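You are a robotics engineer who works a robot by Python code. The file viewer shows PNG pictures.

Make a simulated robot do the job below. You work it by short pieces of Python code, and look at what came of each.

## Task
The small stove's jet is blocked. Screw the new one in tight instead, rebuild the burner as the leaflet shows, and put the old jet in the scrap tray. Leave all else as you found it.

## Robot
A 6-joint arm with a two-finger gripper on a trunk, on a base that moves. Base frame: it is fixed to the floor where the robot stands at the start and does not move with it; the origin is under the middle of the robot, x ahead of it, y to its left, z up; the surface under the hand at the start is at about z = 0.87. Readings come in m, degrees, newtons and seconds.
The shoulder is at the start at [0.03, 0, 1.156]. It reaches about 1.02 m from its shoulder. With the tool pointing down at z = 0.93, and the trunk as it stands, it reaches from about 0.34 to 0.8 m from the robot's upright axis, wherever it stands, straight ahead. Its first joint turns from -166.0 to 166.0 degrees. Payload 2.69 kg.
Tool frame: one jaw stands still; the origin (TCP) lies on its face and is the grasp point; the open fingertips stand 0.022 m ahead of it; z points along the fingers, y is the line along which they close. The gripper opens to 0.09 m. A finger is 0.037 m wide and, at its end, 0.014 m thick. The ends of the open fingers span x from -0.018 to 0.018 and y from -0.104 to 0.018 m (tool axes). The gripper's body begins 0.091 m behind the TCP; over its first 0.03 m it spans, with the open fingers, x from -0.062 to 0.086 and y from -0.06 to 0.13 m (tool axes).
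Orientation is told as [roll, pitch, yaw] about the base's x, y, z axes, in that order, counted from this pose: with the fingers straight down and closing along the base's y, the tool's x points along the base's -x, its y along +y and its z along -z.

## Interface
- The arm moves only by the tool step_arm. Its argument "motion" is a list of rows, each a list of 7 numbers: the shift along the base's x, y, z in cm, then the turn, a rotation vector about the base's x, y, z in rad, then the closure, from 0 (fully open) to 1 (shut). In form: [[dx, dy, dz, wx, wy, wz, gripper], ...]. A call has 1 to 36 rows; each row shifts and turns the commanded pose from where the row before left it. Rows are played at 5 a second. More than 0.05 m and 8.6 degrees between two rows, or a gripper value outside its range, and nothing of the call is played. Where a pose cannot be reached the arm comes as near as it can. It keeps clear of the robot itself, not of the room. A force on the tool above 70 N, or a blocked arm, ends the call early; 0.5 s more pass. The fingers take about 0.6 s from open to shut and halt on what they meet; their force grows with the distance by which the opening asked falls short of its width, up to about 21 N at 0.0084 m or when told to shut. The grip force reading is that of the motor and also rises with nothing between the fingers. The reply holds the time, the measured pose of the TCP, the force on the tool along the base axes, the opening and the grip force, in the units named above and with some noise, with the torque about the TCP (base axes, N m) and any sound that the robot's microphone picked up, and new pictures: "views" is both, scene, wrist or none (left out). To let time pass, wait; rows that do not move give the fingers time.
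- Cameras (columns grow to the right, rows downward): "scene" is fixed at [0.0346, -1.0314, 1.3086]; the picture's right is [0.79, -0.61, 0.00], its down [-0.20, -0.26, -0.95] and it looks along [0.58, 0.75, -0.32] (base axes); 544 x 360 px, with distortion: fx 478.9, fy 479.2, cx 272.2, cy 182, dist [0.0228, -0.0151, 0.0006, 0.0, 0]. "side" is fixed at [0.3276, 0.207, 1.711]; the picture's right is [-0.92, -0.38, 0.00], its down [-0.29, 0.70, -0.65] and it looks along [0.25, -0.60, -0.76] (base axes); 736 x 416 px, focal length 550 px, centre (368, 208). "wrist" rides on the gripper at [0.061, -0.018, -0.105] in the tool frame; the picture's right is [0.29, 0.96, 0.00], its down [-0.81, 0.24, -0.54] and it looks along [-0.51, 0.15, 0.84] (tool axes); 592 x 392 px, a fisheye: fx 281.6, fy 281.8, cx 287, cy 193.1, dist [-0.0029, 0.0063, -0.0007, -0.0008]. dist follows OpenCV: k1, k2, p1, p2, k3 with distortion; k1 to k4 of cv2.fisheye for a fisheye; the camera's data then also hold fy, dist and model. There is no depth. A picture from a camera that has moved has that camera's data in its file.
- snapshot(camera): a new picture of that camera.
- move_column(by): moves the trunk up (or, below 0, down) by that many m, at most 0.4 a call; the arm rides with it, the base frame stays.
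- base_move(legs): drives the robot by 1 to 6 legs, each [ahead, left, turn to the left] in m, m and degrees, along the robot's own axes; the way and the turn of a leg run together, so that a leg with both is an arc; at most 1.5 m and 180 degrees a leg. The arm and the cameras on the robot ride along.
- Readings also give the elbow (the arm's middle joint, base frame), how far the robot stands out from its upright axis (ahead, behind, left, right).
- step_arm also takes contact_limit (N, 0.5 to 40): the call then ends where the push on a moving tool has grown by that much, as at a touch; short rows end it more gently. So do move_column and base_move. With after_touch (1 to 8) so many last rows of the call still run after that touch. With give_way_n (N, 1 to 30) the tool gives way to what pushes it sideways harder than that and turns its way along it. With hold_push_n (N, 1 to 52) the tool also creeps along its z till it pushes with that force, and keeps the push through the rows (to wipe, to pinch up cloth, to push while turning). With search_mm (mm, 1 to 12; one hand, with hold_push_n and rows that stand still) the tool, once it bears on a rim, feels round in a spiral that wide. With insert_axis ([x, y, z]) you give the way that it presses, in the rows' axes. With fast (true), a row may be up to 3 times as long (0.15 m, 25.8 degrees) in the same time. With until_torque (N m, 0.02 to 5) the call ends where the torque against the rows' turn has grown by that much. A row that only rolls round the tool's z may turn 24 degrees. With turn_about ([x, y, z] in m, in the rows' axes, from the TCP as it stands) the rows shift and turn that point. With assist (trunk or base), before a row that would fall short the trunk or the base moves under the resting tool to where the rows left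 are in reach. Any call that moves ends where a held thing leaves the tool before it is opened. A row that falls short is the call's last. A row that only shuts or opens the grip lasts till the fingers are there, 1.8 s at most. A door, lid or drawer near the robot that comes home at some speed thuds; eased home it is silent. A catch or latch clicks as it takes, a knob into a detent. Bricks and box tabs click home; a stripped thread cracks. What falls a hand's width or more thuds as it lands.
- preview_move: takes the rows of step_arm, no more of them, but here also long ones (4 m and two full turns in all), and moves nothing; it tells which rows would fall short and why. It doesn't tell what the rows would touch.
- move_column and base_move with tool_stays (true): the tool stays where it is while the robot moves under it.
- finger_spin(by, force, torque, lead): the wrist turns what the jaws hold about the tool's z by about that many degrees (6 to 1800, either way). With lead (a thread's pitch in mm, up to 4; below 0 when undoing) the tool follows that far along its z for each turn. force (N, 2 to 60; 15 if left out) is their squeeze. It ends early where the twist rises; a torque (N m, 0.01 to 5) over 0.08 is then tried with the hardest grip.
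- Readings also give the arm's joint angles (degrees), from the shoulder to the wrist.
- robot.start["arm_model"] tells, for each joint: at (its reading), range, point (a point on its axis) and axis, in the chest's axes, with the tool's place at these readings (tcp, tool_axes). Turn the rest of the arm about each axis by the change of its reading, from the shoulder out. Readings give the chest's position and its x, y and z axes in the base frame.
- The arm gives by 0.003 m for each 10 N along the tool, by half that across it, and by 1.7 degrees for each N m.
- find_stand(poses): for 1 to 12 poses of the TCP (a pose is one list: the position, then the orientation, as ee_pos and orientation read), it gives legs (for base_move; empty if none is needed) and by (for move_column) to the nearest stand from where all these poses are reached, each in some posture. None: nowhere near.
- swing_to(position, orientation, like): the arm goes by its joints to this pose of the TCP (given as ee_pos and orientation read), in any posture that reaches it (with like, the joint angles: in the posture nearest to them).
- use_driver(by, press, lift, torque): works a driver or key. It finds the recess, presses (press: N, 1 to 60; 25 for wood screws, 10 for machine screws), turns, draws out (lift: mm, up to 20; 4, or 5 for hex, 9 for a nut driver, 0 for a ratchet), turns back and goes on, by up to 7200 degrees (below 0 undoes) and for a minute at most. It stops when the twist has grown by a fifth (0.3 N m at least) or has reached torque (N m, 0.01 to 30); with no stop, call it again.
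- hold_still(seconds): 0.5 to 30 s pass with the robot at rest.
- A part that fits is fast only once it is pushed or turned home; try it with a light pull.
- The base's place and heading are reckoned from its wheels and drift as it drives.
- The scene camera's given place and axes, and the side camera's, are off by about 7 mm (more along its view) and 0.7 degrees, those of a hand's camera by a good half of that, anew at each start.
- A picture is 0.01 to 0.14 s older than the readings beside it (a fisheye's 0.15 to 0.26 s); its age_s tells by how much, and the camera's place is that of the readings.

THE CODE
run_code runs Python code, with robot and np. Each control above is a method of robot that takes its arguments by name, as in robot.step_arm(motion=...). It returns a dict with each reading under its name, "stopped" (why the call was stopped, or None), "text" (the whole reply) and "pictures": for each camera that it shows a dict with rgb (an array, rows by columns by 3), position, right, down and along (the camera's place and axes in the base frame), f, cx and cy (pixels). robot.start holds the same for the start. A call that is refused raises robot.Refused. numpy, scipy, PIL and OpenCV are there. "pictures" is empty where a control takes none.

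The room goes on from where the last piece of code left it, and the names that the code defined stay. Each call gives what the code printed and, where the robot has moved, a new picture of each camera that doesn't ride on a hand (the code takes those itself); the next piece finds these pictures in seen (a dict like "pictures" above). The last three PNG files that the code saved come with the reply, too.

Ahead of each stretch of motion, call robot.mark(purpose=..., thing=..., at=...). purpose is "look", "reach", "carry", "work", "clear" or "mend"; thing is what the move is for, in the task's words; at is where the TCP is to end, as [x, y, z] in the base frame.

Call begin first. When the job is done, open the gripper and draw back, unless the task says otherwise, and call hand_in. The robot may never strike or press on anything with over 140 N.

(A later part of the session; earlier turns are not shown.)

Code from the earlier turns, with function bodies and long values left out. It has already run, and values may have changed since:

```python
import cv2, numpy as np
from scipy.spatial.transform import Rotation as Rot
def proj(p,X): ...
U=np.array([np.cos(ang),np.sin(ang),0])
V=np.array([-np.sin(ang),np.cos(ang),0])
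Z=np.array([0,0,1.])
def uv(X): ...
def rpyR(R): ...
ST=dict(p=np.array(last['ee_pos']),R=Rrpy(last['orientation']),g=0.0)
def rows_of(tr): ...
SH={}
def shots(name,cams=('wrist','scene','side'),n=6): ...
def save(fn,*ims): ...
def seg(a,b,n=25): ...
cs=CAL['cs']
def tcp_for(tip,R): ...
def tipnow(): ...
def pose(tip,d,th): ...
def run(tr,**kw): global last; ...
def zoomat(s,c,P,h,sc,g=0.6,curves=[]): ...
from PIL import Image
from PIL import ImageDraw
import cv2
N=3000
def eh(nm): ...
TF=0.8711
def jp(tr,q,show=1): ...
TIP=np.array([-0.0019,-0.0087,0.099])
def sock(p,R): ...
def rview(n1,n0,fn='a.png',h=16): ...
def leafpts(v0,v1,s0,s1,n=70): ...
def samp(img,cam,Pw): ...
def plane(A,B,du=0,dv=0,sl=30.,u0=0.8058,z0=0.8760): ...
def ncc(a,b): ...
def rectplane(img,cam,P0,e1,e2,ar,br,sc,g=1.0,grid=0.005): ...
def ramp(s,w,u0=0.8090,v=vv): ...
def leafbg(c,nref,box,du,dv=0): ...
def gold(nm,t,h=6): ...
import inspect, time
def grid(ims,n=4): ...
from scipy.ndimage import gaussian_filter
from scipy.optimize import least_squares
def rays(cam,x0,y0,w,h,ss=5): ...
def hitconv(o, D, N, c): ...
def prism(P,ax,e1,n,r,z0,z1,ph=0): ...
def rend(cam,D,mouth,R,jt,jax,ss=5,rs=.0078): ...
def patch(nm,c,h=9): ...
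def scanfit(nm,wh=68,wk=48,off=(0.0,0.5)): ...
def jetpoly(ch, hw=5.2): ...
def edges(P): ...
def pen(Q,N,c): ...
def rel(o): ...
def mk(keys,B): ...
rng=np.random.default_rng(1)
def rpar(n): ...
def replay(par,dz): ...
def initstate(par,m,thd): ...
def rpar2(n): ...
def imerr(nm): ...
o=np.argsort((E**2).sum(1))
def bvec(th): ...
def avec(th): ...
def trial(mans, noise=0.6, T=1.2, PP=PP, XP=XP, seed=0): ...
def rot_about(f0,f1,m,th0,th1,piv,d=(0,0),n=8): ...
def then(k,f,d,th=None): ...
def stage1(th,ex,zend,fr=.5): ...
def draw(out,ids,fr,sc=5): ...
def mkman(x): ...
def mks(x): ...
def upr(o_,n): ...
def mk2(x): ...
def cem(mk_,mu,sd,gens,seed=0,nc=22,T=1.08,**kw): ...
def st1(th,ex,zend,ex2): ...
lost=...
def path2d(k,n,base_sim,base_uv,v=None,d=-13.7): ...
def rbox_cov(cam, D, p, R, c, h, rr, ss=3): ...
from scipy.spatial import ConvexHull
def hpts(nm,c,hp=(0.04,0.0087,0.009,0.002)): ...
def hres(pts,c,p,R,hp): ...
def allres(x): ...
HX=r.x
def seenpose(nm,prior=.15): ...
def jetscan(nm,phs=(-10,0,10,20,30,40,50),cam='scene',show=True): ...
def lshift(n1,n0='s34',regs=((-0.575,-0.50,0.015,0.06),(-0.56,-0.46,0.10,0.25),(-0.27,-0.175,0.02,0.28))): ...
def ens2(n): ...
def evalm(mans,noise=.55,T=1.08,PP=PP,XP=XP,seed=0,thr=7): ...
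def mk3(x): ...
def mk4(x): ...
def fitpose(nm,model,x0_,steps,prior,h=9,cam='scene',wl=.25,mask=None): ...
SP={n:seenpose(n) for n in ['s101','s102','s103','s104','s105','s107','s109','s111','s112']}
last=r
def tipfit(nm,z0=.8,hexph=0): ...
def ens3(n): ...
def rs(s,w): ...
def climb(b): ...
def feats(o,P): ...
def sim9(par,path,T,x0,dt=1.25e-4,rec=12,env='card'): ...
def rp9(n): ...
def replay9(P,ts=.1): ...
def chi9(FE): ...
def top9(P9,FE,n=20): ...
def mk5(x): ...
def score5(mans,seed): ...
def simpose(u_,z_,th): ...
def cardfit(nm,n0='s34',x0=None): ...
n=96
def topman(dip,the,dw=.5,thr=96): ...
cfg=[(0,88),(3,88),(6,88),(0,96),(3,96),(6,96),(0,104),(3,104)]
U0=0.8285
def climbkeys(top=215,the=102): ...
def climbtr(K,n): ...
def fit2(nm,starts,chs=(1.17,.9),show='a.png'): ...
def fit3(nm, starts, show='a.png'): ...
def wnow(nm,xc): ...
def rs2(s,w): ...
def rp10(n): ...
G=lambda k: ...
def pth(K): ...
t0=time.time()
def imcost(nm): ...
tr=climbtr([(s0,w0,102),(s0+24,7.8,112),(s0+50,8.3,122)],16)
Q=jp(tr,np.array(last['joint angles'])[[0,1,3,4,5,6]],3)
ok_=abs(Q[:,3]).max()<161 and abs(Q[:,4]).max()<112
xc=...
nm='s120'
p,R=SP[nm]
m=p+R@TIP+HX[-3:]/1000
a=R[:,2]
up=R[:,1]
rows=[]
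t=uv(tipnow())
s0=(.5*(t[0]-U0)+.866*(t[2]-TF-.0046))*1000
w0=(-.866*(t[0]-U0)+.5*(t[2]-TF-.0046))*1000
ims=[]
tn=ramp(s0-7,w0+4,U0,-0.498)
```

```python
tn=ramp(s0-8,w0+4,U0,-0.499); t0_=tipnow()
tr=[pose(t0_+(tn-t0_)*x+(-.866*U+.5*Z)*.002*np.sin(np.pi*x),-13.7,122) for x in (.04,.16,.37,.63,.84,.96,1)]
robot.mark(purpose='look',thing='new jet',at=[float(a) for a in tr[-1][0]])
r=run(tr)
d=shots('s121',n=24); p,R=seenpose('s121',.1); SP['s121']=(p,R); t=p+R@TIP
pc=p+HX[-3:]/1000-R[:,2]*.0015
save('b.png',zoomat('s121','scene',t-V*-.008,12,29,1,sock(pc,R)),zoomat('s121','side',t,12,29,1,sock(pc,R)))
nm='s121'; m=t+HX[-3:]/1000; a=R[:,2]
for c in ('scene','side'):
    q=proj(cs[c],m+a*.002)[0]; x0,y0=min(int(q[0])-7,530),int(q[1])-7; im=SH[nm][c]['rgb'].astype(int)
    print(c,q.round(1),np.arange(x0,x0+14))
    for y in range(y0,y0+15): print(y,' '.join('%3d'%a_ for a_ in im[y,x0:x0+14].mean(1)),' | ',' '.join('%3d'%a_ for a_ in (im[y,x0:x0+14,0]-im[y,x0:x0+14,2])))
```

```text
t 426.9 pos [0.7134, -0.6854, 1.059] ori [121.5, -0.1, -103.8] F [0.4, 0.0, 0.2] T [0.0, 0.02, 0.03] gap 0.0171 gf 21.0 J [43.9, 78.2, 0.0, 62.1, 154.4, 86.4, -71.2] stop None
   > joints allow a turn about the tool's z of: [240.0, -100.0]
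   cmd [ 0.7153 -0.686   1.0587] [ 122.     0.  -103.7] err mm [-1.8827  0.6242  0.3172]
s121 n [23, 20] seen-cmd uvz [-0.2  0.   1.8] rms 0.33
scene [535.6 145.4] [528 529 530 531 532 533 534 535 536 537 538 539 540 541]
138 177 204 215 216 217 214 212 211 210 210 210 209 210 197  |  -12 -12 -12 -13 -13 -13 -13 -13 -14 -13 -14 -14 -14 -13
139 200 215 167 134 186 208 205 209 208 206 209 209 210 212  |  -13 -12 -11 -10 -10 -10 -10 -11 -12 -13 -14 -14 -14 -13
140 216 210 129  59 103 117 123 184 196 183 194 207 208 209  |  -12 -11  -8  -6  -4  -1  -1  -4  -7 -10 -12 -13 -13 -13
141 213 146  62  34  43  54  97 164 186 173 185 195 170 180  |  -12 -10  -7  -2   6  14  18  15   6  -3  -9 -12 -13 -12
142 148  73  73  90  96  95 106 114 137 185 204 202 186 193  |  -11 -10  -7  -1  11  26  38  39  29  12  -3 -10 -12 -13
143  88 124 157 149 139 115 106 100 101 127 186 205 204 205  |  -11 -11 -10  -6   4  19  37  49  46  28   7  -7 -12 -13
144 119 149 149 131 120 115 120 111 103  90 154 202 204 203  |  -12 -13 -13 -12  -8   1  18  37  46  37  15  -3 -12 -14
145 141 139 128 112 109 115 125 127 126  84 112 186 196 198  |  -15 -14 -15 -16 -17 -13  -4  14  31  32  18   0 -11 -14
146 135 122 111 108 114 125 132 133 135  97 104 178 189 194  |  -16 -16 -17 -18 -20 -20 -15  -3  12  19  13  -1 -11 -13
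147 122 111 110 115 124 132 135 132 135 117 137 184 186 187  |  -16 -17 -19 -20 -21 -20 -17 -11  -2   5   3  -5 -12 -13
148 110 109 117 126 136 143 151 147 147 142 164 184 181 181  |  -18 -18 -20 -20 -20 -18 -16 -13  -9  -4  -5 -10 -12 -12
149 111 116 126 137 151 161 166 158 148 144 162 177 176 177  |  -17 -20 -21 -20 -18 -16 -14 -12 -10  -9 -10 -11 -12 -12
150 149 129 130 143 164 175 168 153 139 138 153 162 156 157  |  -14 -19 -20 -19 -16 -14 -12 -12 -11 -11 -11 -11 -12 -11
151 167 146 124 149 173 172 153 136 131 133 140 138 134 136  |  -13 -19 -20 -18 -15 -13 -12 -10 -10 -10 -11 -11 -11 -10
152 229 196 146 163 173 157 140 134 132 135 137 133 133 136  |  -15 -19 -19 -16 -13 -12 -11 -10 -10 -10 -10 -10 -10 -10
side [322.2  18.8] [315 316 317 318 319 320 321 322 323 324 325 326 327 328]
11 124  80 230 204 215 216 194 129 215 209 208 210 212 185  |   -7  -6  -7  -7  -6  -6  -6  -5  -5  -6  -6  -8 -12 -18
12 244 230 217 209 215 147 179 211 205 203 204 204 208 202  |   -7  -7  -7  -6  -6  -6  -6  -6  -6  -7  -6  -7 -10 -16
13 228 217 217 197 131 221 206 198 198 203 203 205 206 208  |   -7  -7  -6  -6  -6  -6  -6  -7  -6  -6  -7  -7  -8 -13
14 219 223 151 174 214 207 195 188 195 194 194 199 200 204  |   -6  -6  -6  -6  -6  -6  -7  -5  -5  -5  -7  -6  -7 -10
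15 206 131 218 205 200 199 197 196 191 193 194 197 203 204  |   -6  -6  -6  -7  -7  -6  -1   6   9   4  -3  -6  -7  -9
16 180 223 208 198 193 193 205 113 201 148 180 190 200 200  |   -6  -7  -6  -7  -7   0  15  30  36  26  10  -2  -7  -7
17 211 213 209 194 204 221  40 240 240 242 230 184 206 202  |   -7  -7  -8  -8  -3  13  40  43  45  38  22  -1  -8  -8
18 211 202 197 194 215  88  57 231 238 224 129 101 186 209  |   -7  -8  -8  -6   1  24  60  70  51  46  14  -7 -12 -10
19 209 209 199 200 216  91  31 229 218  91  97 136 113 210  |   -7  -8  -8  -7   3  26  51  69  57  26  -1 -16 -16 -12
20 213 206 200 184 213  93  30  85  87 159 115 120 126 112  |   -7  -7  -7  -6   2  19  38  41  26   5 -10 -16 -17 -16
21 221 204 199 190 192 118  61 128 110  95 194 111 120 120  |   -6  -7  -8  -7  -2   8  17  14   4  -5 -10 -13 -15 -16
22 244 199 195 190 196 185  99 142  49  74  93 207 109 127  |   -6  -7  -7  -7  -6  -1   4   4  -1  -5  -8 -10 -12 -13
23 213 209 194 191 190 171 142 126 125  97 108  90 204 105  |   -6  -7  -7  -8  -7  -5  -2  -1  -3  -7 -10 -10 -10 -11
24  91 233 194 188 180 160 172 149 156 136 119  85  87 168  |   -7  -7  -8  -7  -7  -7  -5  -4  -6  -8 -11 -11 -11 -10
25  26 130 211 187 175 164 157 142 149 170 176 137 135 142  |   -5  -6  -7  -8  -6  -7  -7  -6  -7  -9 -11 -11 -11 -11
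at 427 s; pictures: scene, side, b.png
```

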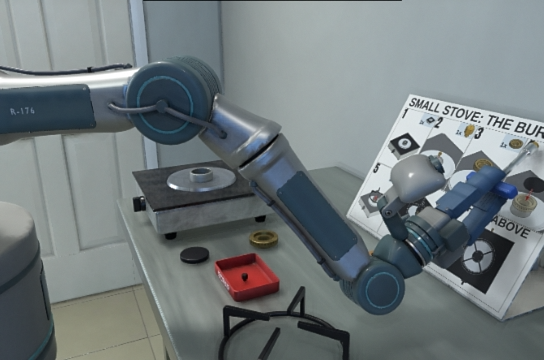

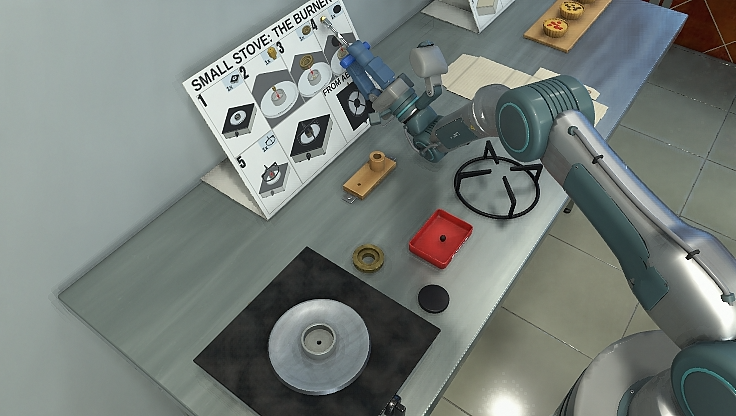

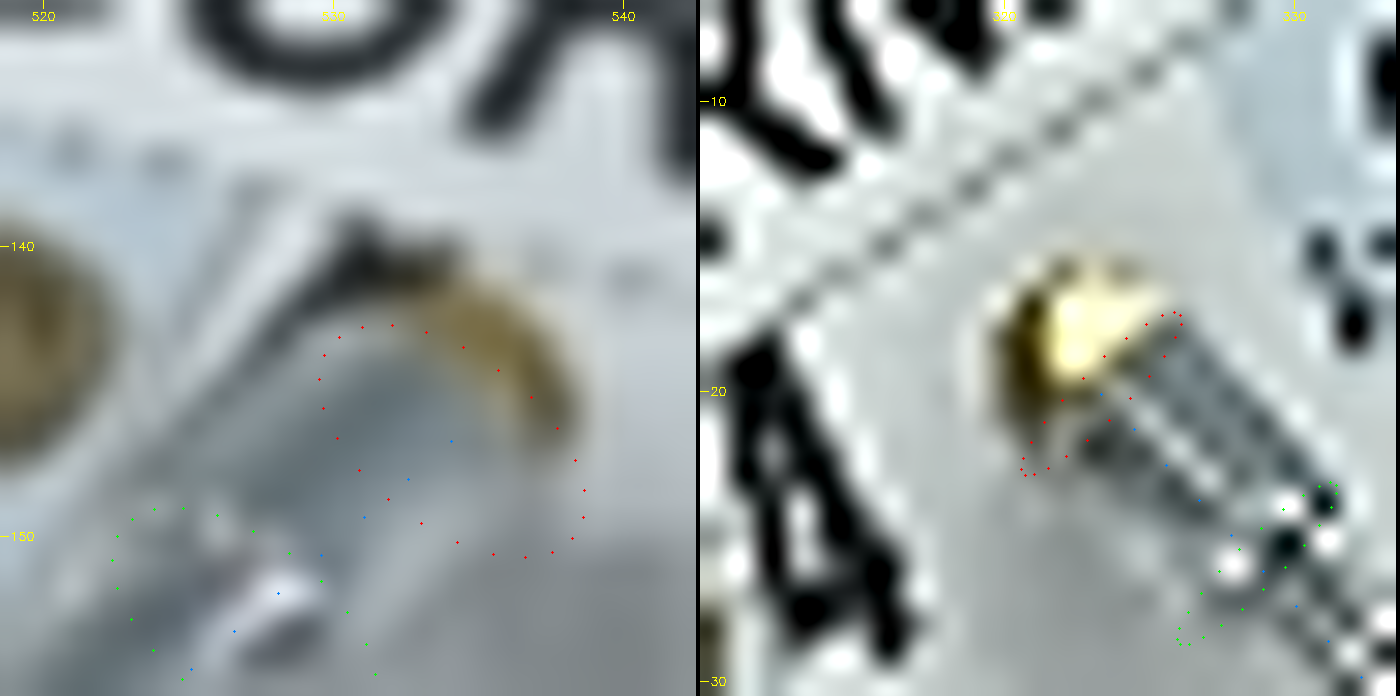

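```python
def hitf(o,D,N,c):
    den=D@N.T; num=c-N@o
    with np.errstate(divide='ignore',invalid='ignore'): t=num/den
    ti=np.where(den<0,t,-np.inf); i=ti.argmax(-1); tin=ti.max(-1); tout=np.where(den>0,t,np.inf).min(-1)
    return np.where(tin<tout,tin,np.inf),i
def jetN(cen,Rj):
    ax=Rj[:,2]; N,c=prism(cen,ax,Rj[:,0],6,.0045,-.00415,.00415); a=np.arange(6)*np.pi/3+np.pi/6; rad=np.cos(a)[:,None]*Rj[:,0]+np.sin(a)[:,None]*Rj[:,1]
    Nc=(rad-ax)/2**.5; cc=Nc@cen+(.0042+.00415)/2**.5
    return (np.vstack([N,Nc]),np.r_[c,cc]),prism(cen,ax,Rj[:,0],12,.00275,.00415,.00915)
class Fit:
    def __init__(s,nm,bg='s116',h=7):
        p,R=SP[nm]; s.R=R; s.m=p+R@TIP+HX[-3:]/1000; s.data=[]
        for c,sl,sc_,pre in (('scene',.62,1.17,0),('side',.62,.9,.7)):
            q=proj(cs[c],s.m+R[:,2]*.002)[0]; x0,y0=min(int(q[0])-h,544-2*h-1),int(q[1])-h; cut=lambda n:SH[n][c]['rgb'].astype(float)[y0:y0+2*h+1,x0:x0+2*h+1]
            im,b=cut(nm),cut(bg); L,Lb=im.mean(-1),b.mean(-1); L,Lb=gaussian_filter(L,pre),gaussian_filter(Lb,pre); of=HX[6:8] if c=='side' else np.zeros(2)
            s.data.append((c,sl,sc_,rays(cs[c],x0+of[0],y0+of[1],2*h+1,2*h+1,4),L,im[...,0]-im[...,2],Lb,b[...,0]-b[...,2],im))
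    def geo(s,x,R0j):
        R=s.R; mm=s.m+R@x[6:9]/1000; return mm,mm+R@x[:3]/1000,R@Rot.from_rotvec(np.radians(x[3:6])).as_matrix()@R0j
    def f(s,x,R0j,ret=False):
        mm,cen,Rj=s.geo(x,R0j); Hd,Sh=jetN(cen,Rj); out=[];ims=[]
        for c,sl,sc_,D,L,Y,Lb,Yb,im in s.data:
            o=cs[c]['position']; ts=hitconv(o,D,*prism(mm,s.R[:,2],s.R[:,0],16,.0078,-.018,0)); th,ih=hitf(o,D,*Hd); tk,ik=hitf(o,D,*Sh)
            lab=np.where((th<ts)&(th<=tk),np.minimum(ih,8),np.where((tk<ts)&(tk<th),np.where(ik<12,9+ik//3,6),np.where(np.isfinite(ts),13,14))); n=L.shape[0]
            C=(lab[...,None]==np.arange(15)).reshape(n,4,n,4,15).mean((1,3)); CL=gaussian_filter(C,(sl,sl,0)); CY=gaussian_filter(C,(sc_,sc_,0))
            wt=np.clip(1.15-CL[...,13],0.15,1); yy,xx=np.mgrid[:n,:n]/n-.5; Bg=CL[...,14]*Lb
            A=np.c_[CL[...,:14].reshape(-1,14),Bg.ravel(),(Bg*xx).ravel(),(Bg*yy).ravel()]; pr=np.r_[[105]*13,125,.95,0,0]; sd=np.r_[[30 if c=='scene' else 90]*13,20,.05,.15,.15]
            w=wt.ravel()/7; co=np.linalg.solve((A*w[:,None]**2).T@A+np.diag(1/sd**2),A.T@(w**2*L.ravel())+pr/sd**2); out+=[(A@co-L.ravel())*w,(co-pr)/sd]; ML=(A@co).reshape(n,n)
            A2=CY[...,:14].reshape(-1,14); y2=(Y-CY[...,14]*Yb).ravel(); pr=np.r_[[70]*13,-16]; sd=np.r_[[12]*13,3]; w2=1/3.5
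            co=np.linalg.solve(A2.T@A2*w2**2+np.diag(1/sd**2),A2.T@y2*w2**2+pr/sd**2); out+=[(A2@co-y2)*w2,(co-pr)/sd]
            if ret:
                MY=(A2@co).reshape(n,n)+CY[...,14]*Yb; u_=lambda A,k=12:cv2.resize(A.clip(0,255).astype(np.uint8),None,fx=k,fy=k,interpolation=cv2.INTER_NEAREST)
                col=np.array([[255,200,0],[220,170,0],[190,140,0]]*2+[[255,120,0],[255,60,60],[255,255,120]]+[[130,90,0]]*4+[[0,0,150],[0,0,0]])
                ims+=[u_(np.dstack([L+Y/2,L,L-Y/2])),u_(np.dstack([ML+MY/2,ML,ML-MY/2])),u_(col[lab],3)]
        if ret: return np.hstack(ims)
        return np.concatenate(out+[x[6:8]/1.2,[(x[8]+1.5)/.8]])
    def run(s,x0,R0j,n=14):
        st=[.3]*3+[3]*3+[.3]*3
        return least_squares(lambda x:s.f(x,R0j),x0,x_scale=st,jac=lambda z:np.stack([(s.f(z+e*h,R0j)-s.f(z-e*h,R0j))/(2*h) for e,h in zip(np.eye(9),st)],1),max_nfev=n)
def starts():
    E=lambda sq,*a:Rot.from_euler(sq,a,degrees=True).as_matrix(); out=[]
    for ro in (0,30):
        out+=[('N%d'%ro,[0,0,0],E('z',ro)),('Nout%d'%ro,[0,0,2.5],E('z',ro)),('R%d'%ro,[0,0,4],E('zx',ro,180))]
    for az in range(0,360,45):
        for el,ro,z in ((90,0,3),(90,30,3),(50,0,2)): out.append(('S az%d el%d r%d'%(az,el,ro),[0,0,z],E('zyz',ro,el,az)))
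    return out
def fitall(nm,bg='s116',top=6):
    F_=Fit(nm,bg); res=[]
    for name,c0,R0j in starts():
        r=F_.run(np.r_[c0,0,0,0,0,0,-1.5].astype(float),R0j); ax=F_.R.T@F_.geo(r.x,R0j)[2][:,2]; res.append((r.cost,name,r.x,R0j,ax))
    res.sort(key=lambda a:a[0])
    for k,a in enumerate(res):
        if k<10 or a[1][0] in 'NR': print('%.0f'%a[0],a[1],'head ctr (side,up,out)',a[2][:3].round(1),'shank dir',a[4].round(2),'socket',a[2][6:].round(1))
    bn=[a for a in res if a[1][0]=='N'][0]; br=[a for a in res if a[1][0]=='R'][0]
    Image.fromarray(np.vstack([F_.f(a[2],a[3],True) for a in res[:3]+[bn,br]])).save('a.png'); return res
t0=time.time(); RES=fitall('s121'); print(time.time()-t0)
```

```text
Traceback (most recent call last):
  File "code259", line 55, in <module>
    t0=time.time(); RES=fitall('s121'); print(time.time()-t0)
                        ~~~~~~^^^^^^^^
  File "code259", line 49, in fitall
    r=F_.run(np.r_[c0,0,0,0,0,0,-1.5].astype(float),R0j); ax=F_.R.T@F_.geo(r.x,R0j)[2][:,2]; res.append((r.cost,name,r.x,R0j,ax))
                                                             ~~~~~~^~~~~~~~~~~~~~~~~~~~~~~~
ValueError: matmul: Input operand 1 has a mismatch in its core dimension 0, with gufunc signature (n?,k),(k,m?)->(n?,m?) (size 1 is different from 3)
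at 427 s; pictures: none, as the robot has not moved
```

```python
def starts():
    E=lambda sq,*a:Rot.from_euler(sq,a,degrees=True).as_matrix().reshape(3,3); out=[]
    for ro in (0,30):
        out+=[('N%d'%ro,[0,0,0],E('z',ro)),('Nout%d'%ro,[0,0,2.5],E('z',ro)),('R%d'%ro,[0,0,4],E('zx',ro,180))]
    for az in range(0,360,45):
        for el,ro,z in ((90,0,3),(90,30,3),(50,0,2)): out.append(('S az%d el%d r%d'%(az,el,ro),[0,0,z],E('zyz',ro,el,az)))
    return out
t0=time.time(); RES=fitall('s121'); print(time.time()-t0)
```

```text
403 S az270 el90 r30 head ctr (side,up,out) [0.4 0.2 2.9] shank dir [-0.17 -0.99  0.01] socket [ 0.8  1.6 -2.9]
408 S az270 el90 r0 head ctr (side,up,out) [0.  0.3 2.7] shank dir [-0.12 -0.99 -0.01] socket [ 1.1  1.5 -2.8]
415 S az270 el50 r0 head ctr (side,up,out) [-0.1  0.6  3. ] shank dir [-0.23 -0.96  0.19] socket [ 1.4  1.4 -2.9]
433 S az180 el90 r0 head ctr (side,up,out) [ 0.7 -0.   3.3] shank dir [-0.83  0.12 -0.55] socket [ 0.8  1.5 -2.9]
471 S az315 el90 r0 head ctr (side,up,out) [-0.1  0.3  2.9] shank dir [ 0.44 -0.7  -0.57] socket [ 1.5  1.2 -2.6]
477 R0 head ctr (side,up,out) [0.3 0.1 3.1] shank dir [ 0.17 -0.19 -0.97] socket [ 1.   1.4 -2.9]
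489 R30 head ctr (side,up,out) [ 0.3 -0.2  3.2] shank dir [ 0.24 -0.   -0.97] socket [ 1.1  1.7 -3.1]
502 S az225 el50 r0 head ctr (side,up,out) [0.1 1.5 2.6] shank dir [-0.29 -0.83  0.48] socket [ 1.5  1.2 -2.7]
524 S az90 el90 r0 head ctr (side,up,out) [-0.8 -1.8  2.7] shank dir [-0.04  1.    0.08] socket [ 1.4  1.  -2.7]
531 S az90 el90 r30 head ctr (side,up,out) [-0.8 -2.1  3. ] shank dir [-0.06  1.   -0.01] socket [ 1.2  1.  -2.7]
547 Nout0 head ctr (side,up,out) [ 0.5 -0.6  3.2] shank dir [-0.27  0.2   0.94] socket [ 0.8  2.  -3.1]
598 N0 head ctr (side,up,out) [-0.8  0.   1.6] shank dir [0.11 0.13 0.99] socket [ 1.6  1.2 -2.5]
605 Nout30 head ctr (side,up,out) [-0.1 -0.2  2.4] shank dir [-0.18 -0.03  0.98] socket [ 1.3  1.6 -3. ]
632 N30 head ctr (side,up,out) [-1.3  0.9  0.6] shank dir [ 0.23 -0.21  0.95] socket [ 1.5  1.2 -2.5]
68.14781069755554
at 427 s; pictures: a.png
```

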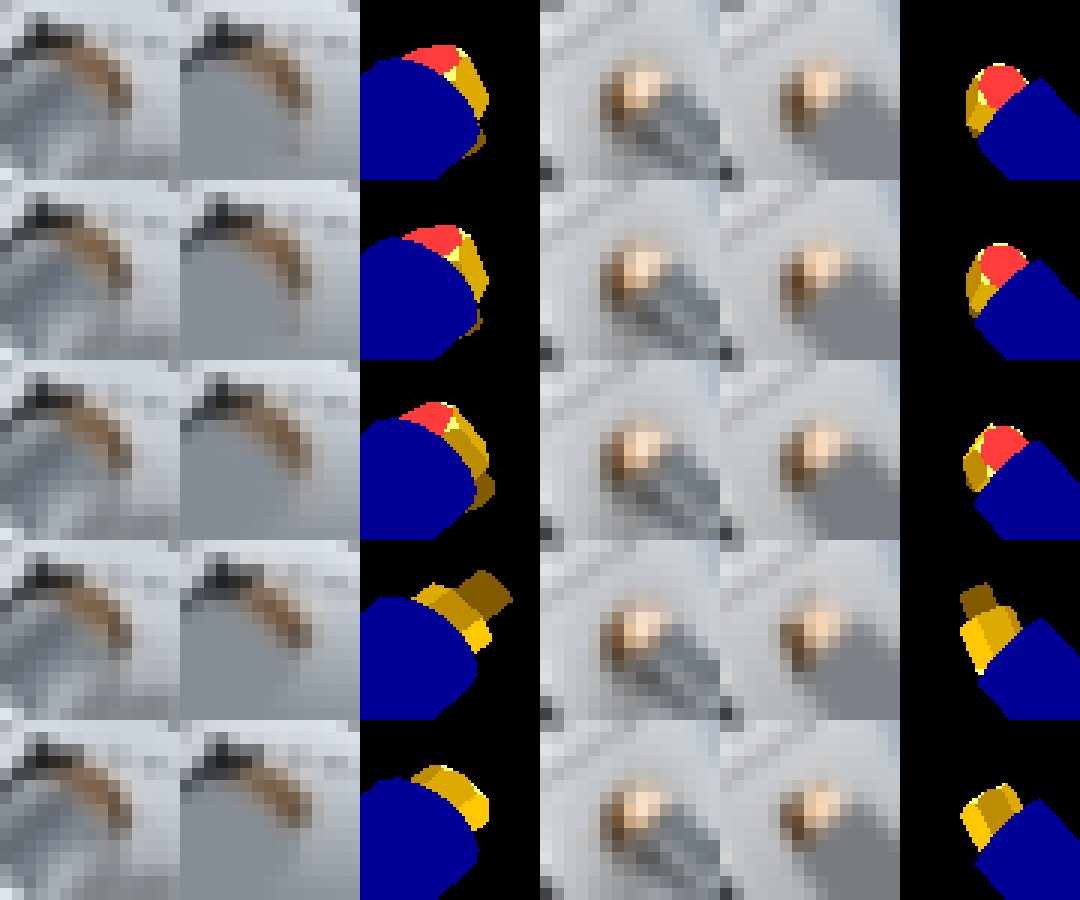

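```python
def starts():
    E=lambda sq,*a:Rot.from_euler(sq,a,degrees=True).as_matrix().reshape(3,3); out=[('N0',[0,0,0],E('z',0)),('Nout0',[0,0,2.5],E('z',0)),('R0',[0,0,3],E('zx',0,180)),('R30',[0,0,3],E('zx',30,180))]
    for az in range(0,360,60):
        for el,ro,z in ((90,0,3),(55,30,2)): out.append(('S az%d el%d r%d'%(az+30,el,ro),[0,0,z],E('zyz',ro,el,az+30)))
    return out
def fitall(nm,bg='s116'):
    F_=Fit(nm,bg); res=[]
    for name,c0,R0j in starts():
        r=F_.run(np.r_[c0,0,0,0,0.5,0.8,-2.3].astype(float),R0j,10); ax=F_.R.T@F_.geo(r.x,R0j)[2][:,2]; res.append((r.cost,name,r.x,R0j,ax))
    res.sort(key=lambda a:a[0]); bn=[a for a in res if a[1][0]=='N'][0]; br=[a for a in res if a[1][0]=='R'][0]
    for a in res[:4]+[bn,br]: print(nm,'%.0f'%a[0],a[1],'head',a[2][:3].round(1),'shank',a[4].round(2),'sock',a[2][6:].round(1))
    return res,np.vstack([F_.f(a[2],a[3],True) for a in res[:2]])
ims=[]
for nm in ('s118','s119','s120'): r_,I=fitall(nm); ims.append(I)
Image.fromarray(np.vstack(ims)).save('a.png')
```

```text
s118 624 S az270 el90 r0 head [-0.5 -1.7  4.3] shank [-0.01 -0.98 -0.21] sock [ 0.4 -0.1 -1.6]
s118 657 S az330 el90 r0 head [ 0.9 -2.1  5.3] shank [ 0.84 -0.02 -0.54] sock [-0.8 -0.6 -1.9]
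s118 669 S az30 el90 r0 head [ 0.9 -2.5  6. ] shank [ 0.87  0.12 -0.49] sock [-0.7 -0.3 -2.3]
s118 688 S az210 el90 r0 head [-0.3 -2.2  4.7] shank [-0.9  -0.16 -0.41] sock [-0.3 -0.5 -1.3]
s118 787 N0 head [-0.7 -0.7  0.9] shank [ 0.13 -0.1   0.99] sock [-0.3 -0.8 -1.5]
s118 709 R30 head [ 0.9 -1.2  4.5] shank [ 0.11  0.35 -0.93] sock [-0.9 -0.6 -1.9]
s119 474 S az90 el55 r30 head [ 0.3 -3.5  3.2] shank [0.03 0.99 0.12] sock [-0.9 -0.5 -1. ]
s119 487 S az270 el55 r30 head [0.7 0.4 3. ] shank [-0.17 -0.95  0.27] sock [-0.8 -0.6 -0.8]
s119 492 S az270 el90 r0 head [0.9 0.6 3. ] shank [-0.18 -0.95  0.24] sock [-1.  -0.7 -0.8]
s119 562 S az330 el90 r0 head [1.4 1.4 2. ] shank [ 0.82 -0.42 -0.4 ] sock [-1.3 -0.8 -0.8]
s119 624 Nout0 head [1.3 2.3 0. ] shank [ 0.31 -0.04  0.95] sock [-1.4 -1.7  0.5]
s119 585 R0 head [1.3 2.1 0.5] shank [-0.03  0.04 -1.  ] sock [-1.3 -1.3  0.1]
s120 476 S az270 el90 r0 head [ 0.5 -0.4  3.3] shank [-0.19 -0.98 -0.02] sock [ 0.2  2.1 -3.4]
s120 518 S az270 el55 r30 head [ 0.1 -0.9  3.7] shank [-0.11 -0.96  0.24] sock [ 0.6  2.7 -3.6]
s120 518 S az330 el90 r0 head [-0.4 -0.4  3.4] shank [ 0.76 -0.11 -0.64] sock [ 1.1  2.1 -3.3]
s120 520 R30 head [ 0.1 -1.3  4.1] shank [ 0.41 -0.09 -0.91] sock [ 0.7  2.8 -3.6]
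s120 592 Nout0 head [ 0.  -1.5  3.3] shank [-0.21  0.13  0.97] sock [ 0.5  3.  -3.6]
s120 520 R30 head [ 0.1 -1.3  4.1] shank [ 0.41 -0.09 -0.91] sock [ 0.7  2.8 -3.6]
at 427 s; pictures: a.png
```

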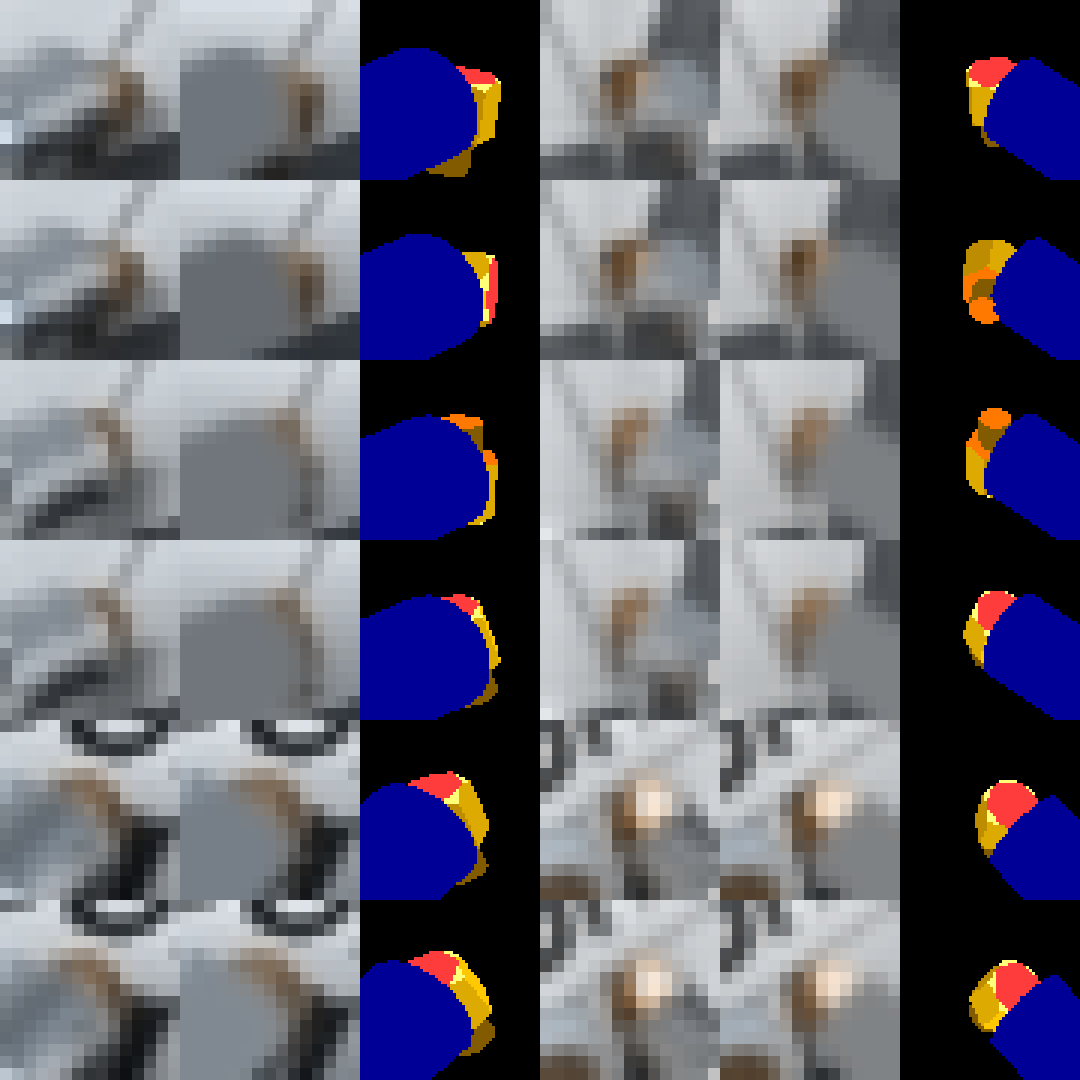

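```python
SRC3=r'''
f32=np.float32
def crs(a,b): return np.stack([a[...,1]*b[...,2]-a[...,2]*b[...,1],a[...,2]*b[...,0]-a[...,0]*b[...,2],a[...,0]*b[...,1]-a[...,1]*b[...,0]],-1)
def q2m(q):
    x,y,z,w=q.T
    return np.stack([1-2*(y*y+z*z),2*(x*y-z*w),2*(x*z+y*w),2*(x*y+z*w),1-2*(x*x+z*z),2*(y*z-x*w),2*(x*z-y*w),2*(y*z+x*w),1-2*(x*x+y*y)],1).reshape(-1,3,3)
def ring(n,r,z,ph=0): a=ph+np.arange(n)*2*np.pi/n; return np.stack([r*np.cos(a),r*np.sin(a),z+0*a],1)
def sockR(th,roll=0.):
    th=np.radians(th); ro=np.radians(roll)+0*th; o=0*th
    z=np.stack([np.sin(th),o,-np.cos(th)],-1); y=np.stack([np.cos(th),o,np.sin(th)],-1); x=np.stack([o,o+1,o],-1); c,s=np.cos(ro)[...,None],np.sin(ro)[...,None]
    return np.stack([c*x+s*y,c*y-s*x,z],-1)
def jetgeo(ch):
    k=np.cos(np.pi/6); hx=ring(6,1,0)
    Vt=np.vstack([ring(6,4.5/k,3.02,np.pi/6),ring(6,4.5/k,-5.28+ch,np.pi/6),ring(6,(4.5-ch)/k,-5.28,np.pi/6),ring(12,2.75,8.02,np.pi/12)])
    N=np.vstack([hx,[[0,0,1],[0,0,-1]],(hx+[0,0,-1])/2**.5,ring(12,1,0),[[0,0,1],[0,0,-1]]]); c=np.r_[[4.5]*6,3.02,5.28,[(4.5-ch+5.28)/2**.5]*6,[2.68]*12,8.02,0.]
    return Vt,N,c
def sim3(par,path,T,x0,q0,env='card',dt=1.5e-4,rec=12,press=None):
    """world: x=u, y=v, z up (mm). path(t)->(B,5): mouth u,v,z,tilt,roll"""
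    B=len(par); G=lambda k,d=None:np.array([p.get(k,d) for p in par],float); g=9810.; k=6e6; kt=2.5e6; cn=500.; ct=150.
    geo=[jetgeo(p['ch']) for p in par]; Vt,NP,cP=[np.array([a[i] for a in geo],f32) for i in range(3)]; NPT=NP.transpose(0,2,1).copy()
    af=G('af')/2; dep=G('dep'); hx=ring(6,1,0).astype(f32); kk=np.cos(np.pi/6)
    SV=np.array([np.vstack([ring(6,a/kk,0,np.pi/6),ring(12,7.8,0,np.pi/12)]) for a in af],f32); nxt=np.r_[(np.arange(6)+1)%6,6+(np.arange(12)+1)%12]; ns=18
    if env=='cup':
        EV=np.array([ring(12,r_/np.cos(np.pi/12),0,np.pi/12) for r_ in G('hr')],f32); nxt=np.r_[nxt,18+(np.arange(12)+1)%12]; ns=30; hr=G('hr')[:,None]
    nv=30; mus,muc,mut=G('mus'),G('muc'),G('mut'); mem=np.zeros((B,4*nv+2*ns,3)); u0=G('u0',0.); lift=np.zeros(B)
    x=np.array(x0,float); q=np.array(q0,float); v=0*x; w=0*x; I=16.; n=int(round(T/dt)); sp=path(0.); off=0*x; out=[]; Fm=np.zeros(B); n1=np.array([-.866,0,.5]); n2=np.array([-.87,0,-.49]); eh=G('eh',4.); cr=np.zeros(B); m0=sp[:,:3].copy(); ez=np.array([0,0,1.])
    for it in range(n):
        s1=path((it+1)*dt); sv=(s1-sp)/dt; sp=s1; Rs=sockR(sp[:,3],sp[:,4]); m=sp[:,:3]+off+Rs[:,:,2]*cr[:,None]; ws=np.radians(sv[:,4:5])*Rs[:,:,2]-np.radians(sv[:,3:4])*np.array([0,1.,0]); Rj=q2m(q)
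        P=Vt@Rj.transpose(0,2,1).astype(f32); Pw=P+x[:,None].astype(f32); Q=(Pw-m[:,None].astype(f32))@Rs.astype(f32); C=[]
        b,j=np.nonzero(Q[...,2]<0)
        if len(b):
            ql=Q[b,j]; d=ql@hx.T; i=d.argmax(1); di=d.max(1)-af[b]; de=-ql[:,2]; rr=np.hypot(ql[:,0],ql[:,1]); do=7.8-rr; D=np.stack([di,de,do],1); a=D.argmin(1); dd=D.min(1); s=dd>0
            nl=np.where((a==0)[:,None],-hx[i],np.where((a==1)[:,None],ez,ql*[1,1,0]/(rr[:,None]+1e-6)))
            C.append((b[s],j[s],P[b,j][s],np.einsum('nij,nj->ni',Rs[b[s]],nl[s]),dd[s],mus[b[s]],0)); db=de-dep[b]; s=(db>0)&(rr<7)
            C.append((b[s],nv+j[s],P[b,j][s],Rs[b[s],:,2],db[s],mus[b[s]],0))
        if env=='card':
            e=Pw-np.stack([u0,0*u0,eh],1)[:,None].astype(f32); c1=-e@n1; c2=-e@n2; dd=np.minimum(c1,c2); b,j=np.nonzero(dd>0)
            C.append((b,2*nv+j,P[b,j],np.where((c1[b,j]<c2[b,j])[:,None],n1,n2),dd[b,j],muc[b],1))
            b,j=np.nonzero(Pw[...,2]<0); C.append((b,3*nv+j,P[b,j],np.tile(ez,(len(b),1)),-Pw[b,j,2],mut[b],2))
        else:
            rr=np.hypot(Pw[...,0],Pw[...,1])+1e-6; b,j=np.nonzero((rr>22.4)&(rr<25.4)&(Pw[...,2]<13.5)); d1=rr[b,j]-22.4; d2=13.5-Pw[b,j,2]
            C.append((b,2*nv+j,P[b,j],np.where((d1<d2)[:,None],-Pw[b,j]*[1,1,0]/rr[b,j][:,None],ez),np.minimum(d1,d2),muc[b],2))
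            b,j=np.nonzero((Pw[...,2]<0)&((rr>hr)|(Pw[...,2]<-3.))); d1=rr[b,j]-hr[b,0]; d2=-Pw[b,j,2]; inh=(d1<=0)
            C.append((b,3*nv+j,P[b,j],np.where(((d1<d2)&~inh)[:,None],-Pw[b,j]*[1,1,0]/rr[b,j][:,None],ez),np.where(inh,d2-3.,np.minimum(d1,d2)),mut[b],2))
        Sw=SV@Rs.transpose(0,2,1).astype(f32)+(m-x)[:,None].astype(f32); lipw=Sw[:,6:]+x[:,None]
        if env=='cup': Sw=np.concatenate([Sw,EV-x[:,None].astype(f32)],1)
        A=(cP[:,None]-(Sw@Rj.astype(f32))@NPT).reshape(B,ns,2,14); Bq=A[:,nxt]; b,j,h=np.nonzero(np.maximum(A,Bq).min(-1)>0)
        if len(b):
            a=A[b,j,h]; sl=Bq[b,j,h]-a; ar=np.arange(len(b)); lo=np.zeros(len(b),f32); hi=lo+1
            for _ in range(8):
                md=(lo+hi)*.5; upw=sl[ar,(a+sl*md[:,None]).argmin(1)]>0; lo=np.where(upw,md,lo); hi=np.where(upw,hi,md)
            i1=(a+sl*lo[:,None]).argmin(1); i2=(a+sl*hi[:,None]).argmin(1); b1,b2=sl[ar,i1],sl[ar,i2]; two=(b1>0)&(b2<=0); la=np.where(two,-b2/(b1-b2+1e-9),1.)
            t=np.where(two,np.clip((a[ar,i2]-a[ar,i1])/(b1-b2+1e-9),lo,hi),np.where(b1>0,hi,lo)); dd=(a+sl*t[:,None]).min(1); nl=la[:,None]*NP[b,h*14+i1]+(1-la[:,None])*NP[b,h*14+i2]; ln=np.linalg.norm(nl,axis=1)+1e-6
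            s=(dd>0)&(ln>.3); b,j,h,t=b[s],j[s],h[s],t[s]; nw=-np.einsum('nij,nj->ni',Rj[b],nl[s]/ln[s,None]); r=Sw[b,j]+(Sw[b,nxt[j]]-Sw[b,j])*t[:,None]; so=j<18; dd=(dd/ln)[s]
            C.append((b[so],(4*nv+2*j+h)[so],r[so],nw[so],dd[so],mus[b[so]],0)); so=~so; C.append((b[so],(4*nv+2*j+h)[so],r[so],nw[so],dd[so],mut[b[so]],2))
        b,sl_,r,nw,dd,mu=[np.concatenate([c[i] for c in C]) for i in range(6)]; kd=np.concatenate([np.full(len(c[0]),c[6]) for c in C])
        vq=v[b]+crs(w[b],r)-(kd==0)[:,None]*(sv[b,:3]+crs(ws[b],r+(x-m)[b])); vn=(vq*nw).sum(1); vt=vq-vn[:,None]*nw
        sc=np.minimum(1,3.5/np.maximum(np.bincount(b,minlength=B),1))[b]; fn=np.maximum(0,k*dd-cn*vn)*sc; s=mem[b,sl_]; s=s-(s*nw).sum(1)[:,None]*nw+vt*(kt*dt*sc)[:,None]; lim=mu*fn
        s*=np.minimum(1,lim/(np.linalg.norm(s,axis=1)+1e-9))[:,None]; ft=-s-(ct*sc)[:,None]*vt; ft*=np.minimum(1,lim/(np.linalg.norm(ft,axis=1)+1e-9))[:,None]; mem*=0; mem[b,sl_]=s
        F=fn[:,None]*nw+ft; Tq=crs(r,F); S=lambda A_,wt=1:np.stack([np.bincount(b,A_[:,i]*wt,B) for i in range(3)],1)
        v=(v+dt*(S(F)-[0,0,g]))*(1-dt*8); w=(w+dt*S(Tq)/I)*(1-dt*8); x=x+v*dt; h_=w*(dt/2)
        q=q+np.c_[q[:,3:]*h_+crs(h_,q[:,:3]),-(h_*q[:,:3]).sum(1)]; q/=np.linalg.norm(q,axis=1,keepdims=True)
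        Fs=-S(F,kd==0); Fs[:,2]+=np.maximum(0,-lipw[...,2].min(1))*4e6
        if env=='card':
            Fc=-np.bincount(b,F[:,0]*(kd==1),B); lp=(-(lipw-np.stack([u0,0*u0,eh],1)[:,None])@n1).max(1)
            if par[0].get('rock',True):
                du=np.clip((Fc-18*g)/k*.1,-.003,.02); lift1=np.maximum(np.maximum(lift+du,lift+lp/.866),0); u0=u0+lift1-lift; lift=lift1
            else: Fs+=np.maximum(lp,0)[:,None]*4e6*n1
        else:
            rr=np.hypot(lipw[...,0],lipw[...,1]); pw=np.minimum(rr-22.4,13.5-lipw[...,2]).max(1); Fs[:,0]-=np.maximum(pw,0)*4e6
        off=off+(Fs/7e5-off)*.008; Fm=np.maximum(Fm,np.linalg.norm(off,axis=1)*3.5)
        if press is not None: cr+=dt*press((it+1)*dt,-(off*Rs[:,:,2]).sum(1)*3.5)
        if (it+1)%(n//rec)==0 or it==0: out.append(dict(t=it*dt,x=x.copy(),q=q.copy(),m=m.copy(),Rs=Rs,u0=u0.copy(),Fm=Fm.copy(),sp=sp.copy(),cr=cr.copy()))
    return out
def rel3(o):
    Rj=q2m(o['q']); hc=np.einsum('bji,bj->bi',o['Rs'],o['x']-1.13*Rj[:,:,2]-o['m']); ax=np.einsum('bji,bj->bi',o['Rs'],Rj[:,:,2]); return hc,ax
def draw3(out,par,ids,fr,env='card',sc=5):
    rows=[]
    for i in ids:
        row=[]
        for f in fr:
            o=out[f]; I_=Image.new('RGB',(30*sc,30*sc),'white'); D=ImageDraw.Draw(I_); c=o['m'][i,[0,2]]+[1,0]; P=lambda A:[((a[0]-c[0]+15)*sc,(15-a[1]+c[1])*sc) for a in A]; p=par[i]
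            D.polygon(P([[-500,0],[500,0],[500,-50],[-500,-50]]),fill='green')
            if env=='card': D.polygon(P(np.array([[0,p.get('eh',4)],[200,350],[240,350],[40,0],[2.3,0]])+[o['u0'][i],0]),fill='lightblue')
            else:
                D.polygon(P([[-p['hr'],0],[p['hr'],0],[p['hr'],-3],[-p['hr'],-3]]),fill='white')
                for s in (1,-1): D.polygon(P([[22.4*s,0],[25.4*s,0],[25.4*s,13.5],[22.4*s,13.5]]),fill='lightblue')
            th=np.radians(o['sp'][i,3]); a=np.array([np.sin(th),-np.cos(th)]); b=np.array([np.cos(th),np.sin(th)]); W=p['af']/2/.866; m=o['m'][i,[0,2]]
            D.polygon(P([m+a*s+b*t for s,t in ((0,W),(0,7.8),(-20,7.8),(-20,-7.8),(0,-7.8),(0,-W),(-p['dep'],-W),(-p['dep'],W))]),fill='gray')
            Vt=jetgeo(p['ch'])[0]; Rj=q2m(o['q'][i:i+1])[0]
            for A,col in ((np.vstack([Vt[18:],Vt[18:]-[0,0,5]]),'darkgoldenrod'),(Vt[:18],'gold')):
                A=(A@Rj.T+o['x'][i])[:,[0,2]]; D.polygon(P(A[ConvexHull(A).vertices]),fill=col,outline='black')
            D.text((2,2),'%d t%.2f %.0f v%.0f'%(i,o['t'],o['sp'][i,3],o['x'][i,1]-o['m'][i,1]),fill='black'); row.append(np.pad(np.array(I_),((0,2),(0,2),(0,0))))
        rows.append(np.hstack(row))
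    return np.vstack(rows)
def mkpath(mans,n,T,noise=0.,seed=0,e0=None):
    r_=np.random.default_rng(seed); ts=np.linspace(0,1,201); Kk=np.stack([np.stack([np.interp(ts,np.array(m)[:,0],np.array(m)[:,j]) for j in range(1,6)],1) for m in mans]); Kk=np.repeat(gaussian_filter(Kk,(0,2.5,0),mode='nearest'),n,0)
    e=np.tile(r_.normal(0,1,(n,3))*noise,(len(mans),1)); Kk[:,:,:3]+=e[:,None]*np.clip(ts/.2,0,1)[None,:,None]
    if e0 is not None: Kk[:,:,:3]+=np.tile(e0,(len(mans),1))[:,None]
    def path(t):
        x=min(t/T*200,199.999); i=int(x); return Kk[:,i]+(Kk[:,i+1]-Kk[:,i])*(x-i)
    return path
'''
exec(SRC3)
def rs3(s,w,th,v=0,ro=0): return (s*.5-w*.866,v,4+s*.866+w*.5,th,ro)
def rp3(n): return [dict(af=rng.uniform(9.25,10.1),ch=rng.choice([.3,.6,1.]),dep=rng.uniform(6,9.5),mus=float(np.exp(rng.uniform(np.log(.15),np.log(1)))),muc=rng.uniform(.35,1),mut=rng.uniform(.3,1),eh=4.) for _ in range(n)]
P12=rp3(150); m_=np.array(rs3(256,14.5,122)); Rs_=sockR(np.array(122.))
X0=[];Q0=[]
for p in P12:
    Rj=Rs_@Rot.from_euler('zx',[rng.choice([0,0,0,30]),90+rng.normal(0,2)],degrees=True).as_matrix(); X0.append(m_[:3]+Rs_@[rng.normal(0,.1),.6,4.3]+1.13*Rj[:,2]); Q0.append(Rot.from_matrix(Rj).as_quat())
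t0=time.time()
oS=sim3(P12,mkpath([[(0,*rs3(256,22,170)),(.3,*rs3(256,22,170)),(.85,*rs3(256,22,122)),(1,*rs3(256,22,122))]],150,.45),.45,[np.array(rs3(256,22,0)[:3])+sockR(np.array(170.))@Rs_.T@(x-m_[:3]) for x in X0],[Rot.from_matrix(sockR(np.array(170.))@Rs_.T@Rot.from_quat(q).as_matrix()).as_quat() for q in Q0],rec=6); print(time.time()-t0)
hc,ax=rel3(oS[-1]); okS=np.where((np.linalg.norm(hc,axis=1)<5)&(ax[:,1]<-.9))[0]; print(len(okS))
for i in okS[:14]: print(np.round(list(P12[i].values()),2),hc[i].round(1),ax[i].round(2))
print('mus of stable',np.percentile([P12[i]['mus'] for i in okS],[0,10,50,90]).round(2))
Image.fromarray(draw3(oS,P12,list(okS[:3])+[i for i in range(150) if i not in okS][:2],range(7))).save('a.png')
```

```text
22.119938135147095
20
[10.04  0.3   9.3   0.81  0.93  0.71  4.  ] [ 0.  -0.3  3.9] [ 0.01 -0.99 -0.15]
[9.45 0.3  6.21 0.42 0.96 0.88 4.  ] [-0.1  1.1  4.1] [ 0.   -0.99 -0.16]
[9.71 1.   8.94 0.58 0.58 0.55 4.  ] [-0.   0.2  3.5] [-0.01 -0.99 -0.11]
[9.75 1.   9.4  0.56 0.6  0.87 4.  ] [0.  0.2 3.4] [ 0.  -1.  -0.1]
[9.82 1.   6.58 0.72 0.49 0.61 4.  ] [0.1 0.2 3.4] [ 0.   -1.   -0.08]
[9.66 1.   6.05 0.82 0.48 0.93 4.  ] [-0.   0.2  3.6] [-0.   -0.99 -0.11]
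[9.68 1.   8.17 0.65 0.83 0.38 4.  ] [0.1 0.2 3.5] [ 0.02 -0.99 -0.11]
[10.06  1.    6.56  0.29  0.94  0.92  4.  ] [0.  0.2 3. ] [ 0.   -1.   -0.05]
[9.85 0.3  8.64 0.9  0.4  0.32 4.  ] [-0.   0.1  3.7] [-0.02 -0.99 -0.13]
[9.64 1.   6.24 0.85 0.44 0.82 4.  ] [0.  0.2 3.6] [ 0.01 -0.99 -0.11]
[10.08  0.6   8.62  0.19  0.99  1.    4.  ] [ 0.  -1.   4.6] [ 0.01 -0.96 -0.27]
[9.95 1.   7.05 0.96 0.47 0.84 4.  ] [-0.1  0.2  3.3] [-0.   -1.   -0.07]
[10.04  1.    8.84  0.28  0.51  0.48  4.  ] [0.  0.2 3.2] [ 0.   -1.   -0.06]
[10.02  1.    9.    0.2   0.51  0.93  4.  ] [-0.   0.2  3.1] [-0.   -1.   -0.06]
mus of stable [0.19 0.23 0.57 0.85]
at 427 s; pictures: a.png
```

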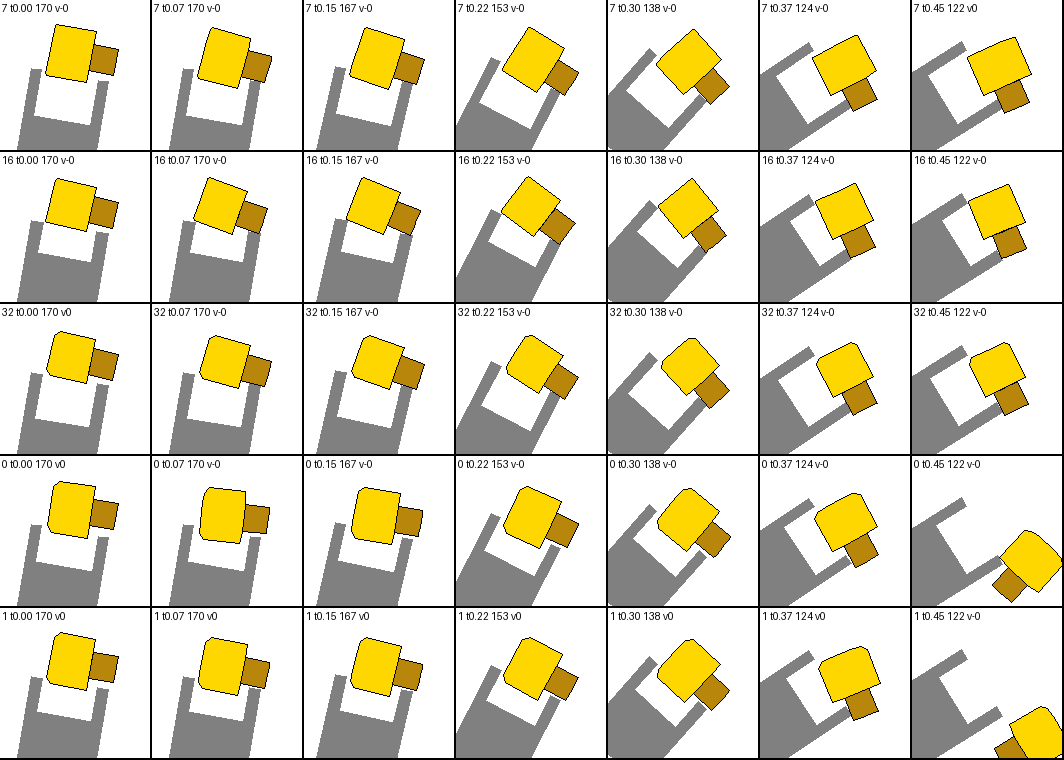

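```python
def rp3(n): return [dict(af=rng.uniform(9.6,10.3),ch=rng.choice([.6,1.,1.2]),dep=rng.uniform(6.5,9.8),mus=float(np.exp(rng.uniform(np.log(.17),np.log(1)))),muc=rng.uniform(.35,1),mut=rng.uniform(.3,1),eh=4.) for _ in range(n)]
P12=rp3(100); R170=sockR(np.array(150.)); m_=np.array(rs3(256,14.7,0)[:3]); X0=[];Q0=[]
for p in P12:
    Rj=R170@Rot.from_euler('x',92,degrees=True).as_matrix().reshape(3,3); X0.append(m_+R170@[rng.normal(0,.1),.4,3.8]+1.13*Rj[:,2]); Q0.append(Rot.from_matrix(Rj).as_quat())
oS=sim3(P12,mkpath([[(0,*rs3(256,14.7,150)),(.25,*rs3(256,14.7,150)),(.8,*rs3(256,14.7,122)),(1,*rs3(256,14.7,122))]],100,.27),.27,X0,Q0,rec=3)
hc,ax=rel3(oS[-1]); okS=np.where((np.linalg.norm(hc,axis=1)<3.6)&(ax[:,1]<-.9))[0]; print(len(okS)); okS=okS[:24]
PS_=[P12[i] for i in okS]; XS=oS[-1]['x'][okS]; QS=oS[-1]['q'][okS]; print(np.round([[p['af'],p['mus']] for p in PS_],2).T)
def classify(o):
    hc,ax=rel3(o); N=(ax[:,2]>.9)&(hc[:,2]<2.2); lost=np.linalg.norm(hc,axis=1)>8; return N,lost,hc,ax
def try3(mans,T,P,X,Q,noise=(.6,.4,.6),seed=0,env='card',rec=9,**kw):
    n=len(P); o=sim3(P*len(mans),mkpath(mans,n,T,np.array(noise),seed),T,np.tile(X,(len(mans),1)),np.tile(Q,(len(mans),1)),env=env,rec=rec,**kw); return o
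def stroke3(th,L,w0,w1,th1=None): return [(0,*rs3(256,14.7,122)),(.18,*rs3(258,w0,th)),(.88,*rs3(258-L,w1,th1 or th)),(1,*rs3(258-L,w1,th1 or th))]
cfg=[(122,12,12,8),(122,24,12,8),(128,12,12,8),(128,24,12,8),(128,24,12,9.5),(133,12,12,8.5),(133,24,12,8.5),(128,24,12,8,112)]
t0=time.time(); o=try3([stroke3(*c) for c in cfg],.54,PS_,XS,QS); print(time.time()-t0)
N,lost,hc,ax=classify(o[-1]); n=len(PS_)
for k,c in enumerate(cfg): s=slice(k*n,k*n+n); print(c,'N',N[s].sum(),'lost',lost[s].sum(),'angles',np.sort(np.degrees(np.arctan2(-ax[s,1],ax[s,2]))).round(0))
Image.fromarray(draw3(o,PS_*len(cfg),[n+0,n+1,3*n,3*n+1,3*n+2,6*n+3],range(1,10))).save('a.png')
```

```text
Traceback (most recent call last):
  File "code263", line 5, in <module>
    oS=sim3(P12,mkpath([[(0,*rs3(256,14.7,150)),(.25,*rs3(256,14.7,150)),(.8,*rs3(256,14.7,122)),(1,*rs3(256,14.7,122))]],100,.27),.27,X0,Q0,rec=3)
numpy._core._exceptions._UFuncOutputCastingError: Cannot cast ufunc 'add' output from dtype('float64') to dtype('int64') with casting rule 'same_kind'
at 427 s; pictures: none, as the robot has not moved
```

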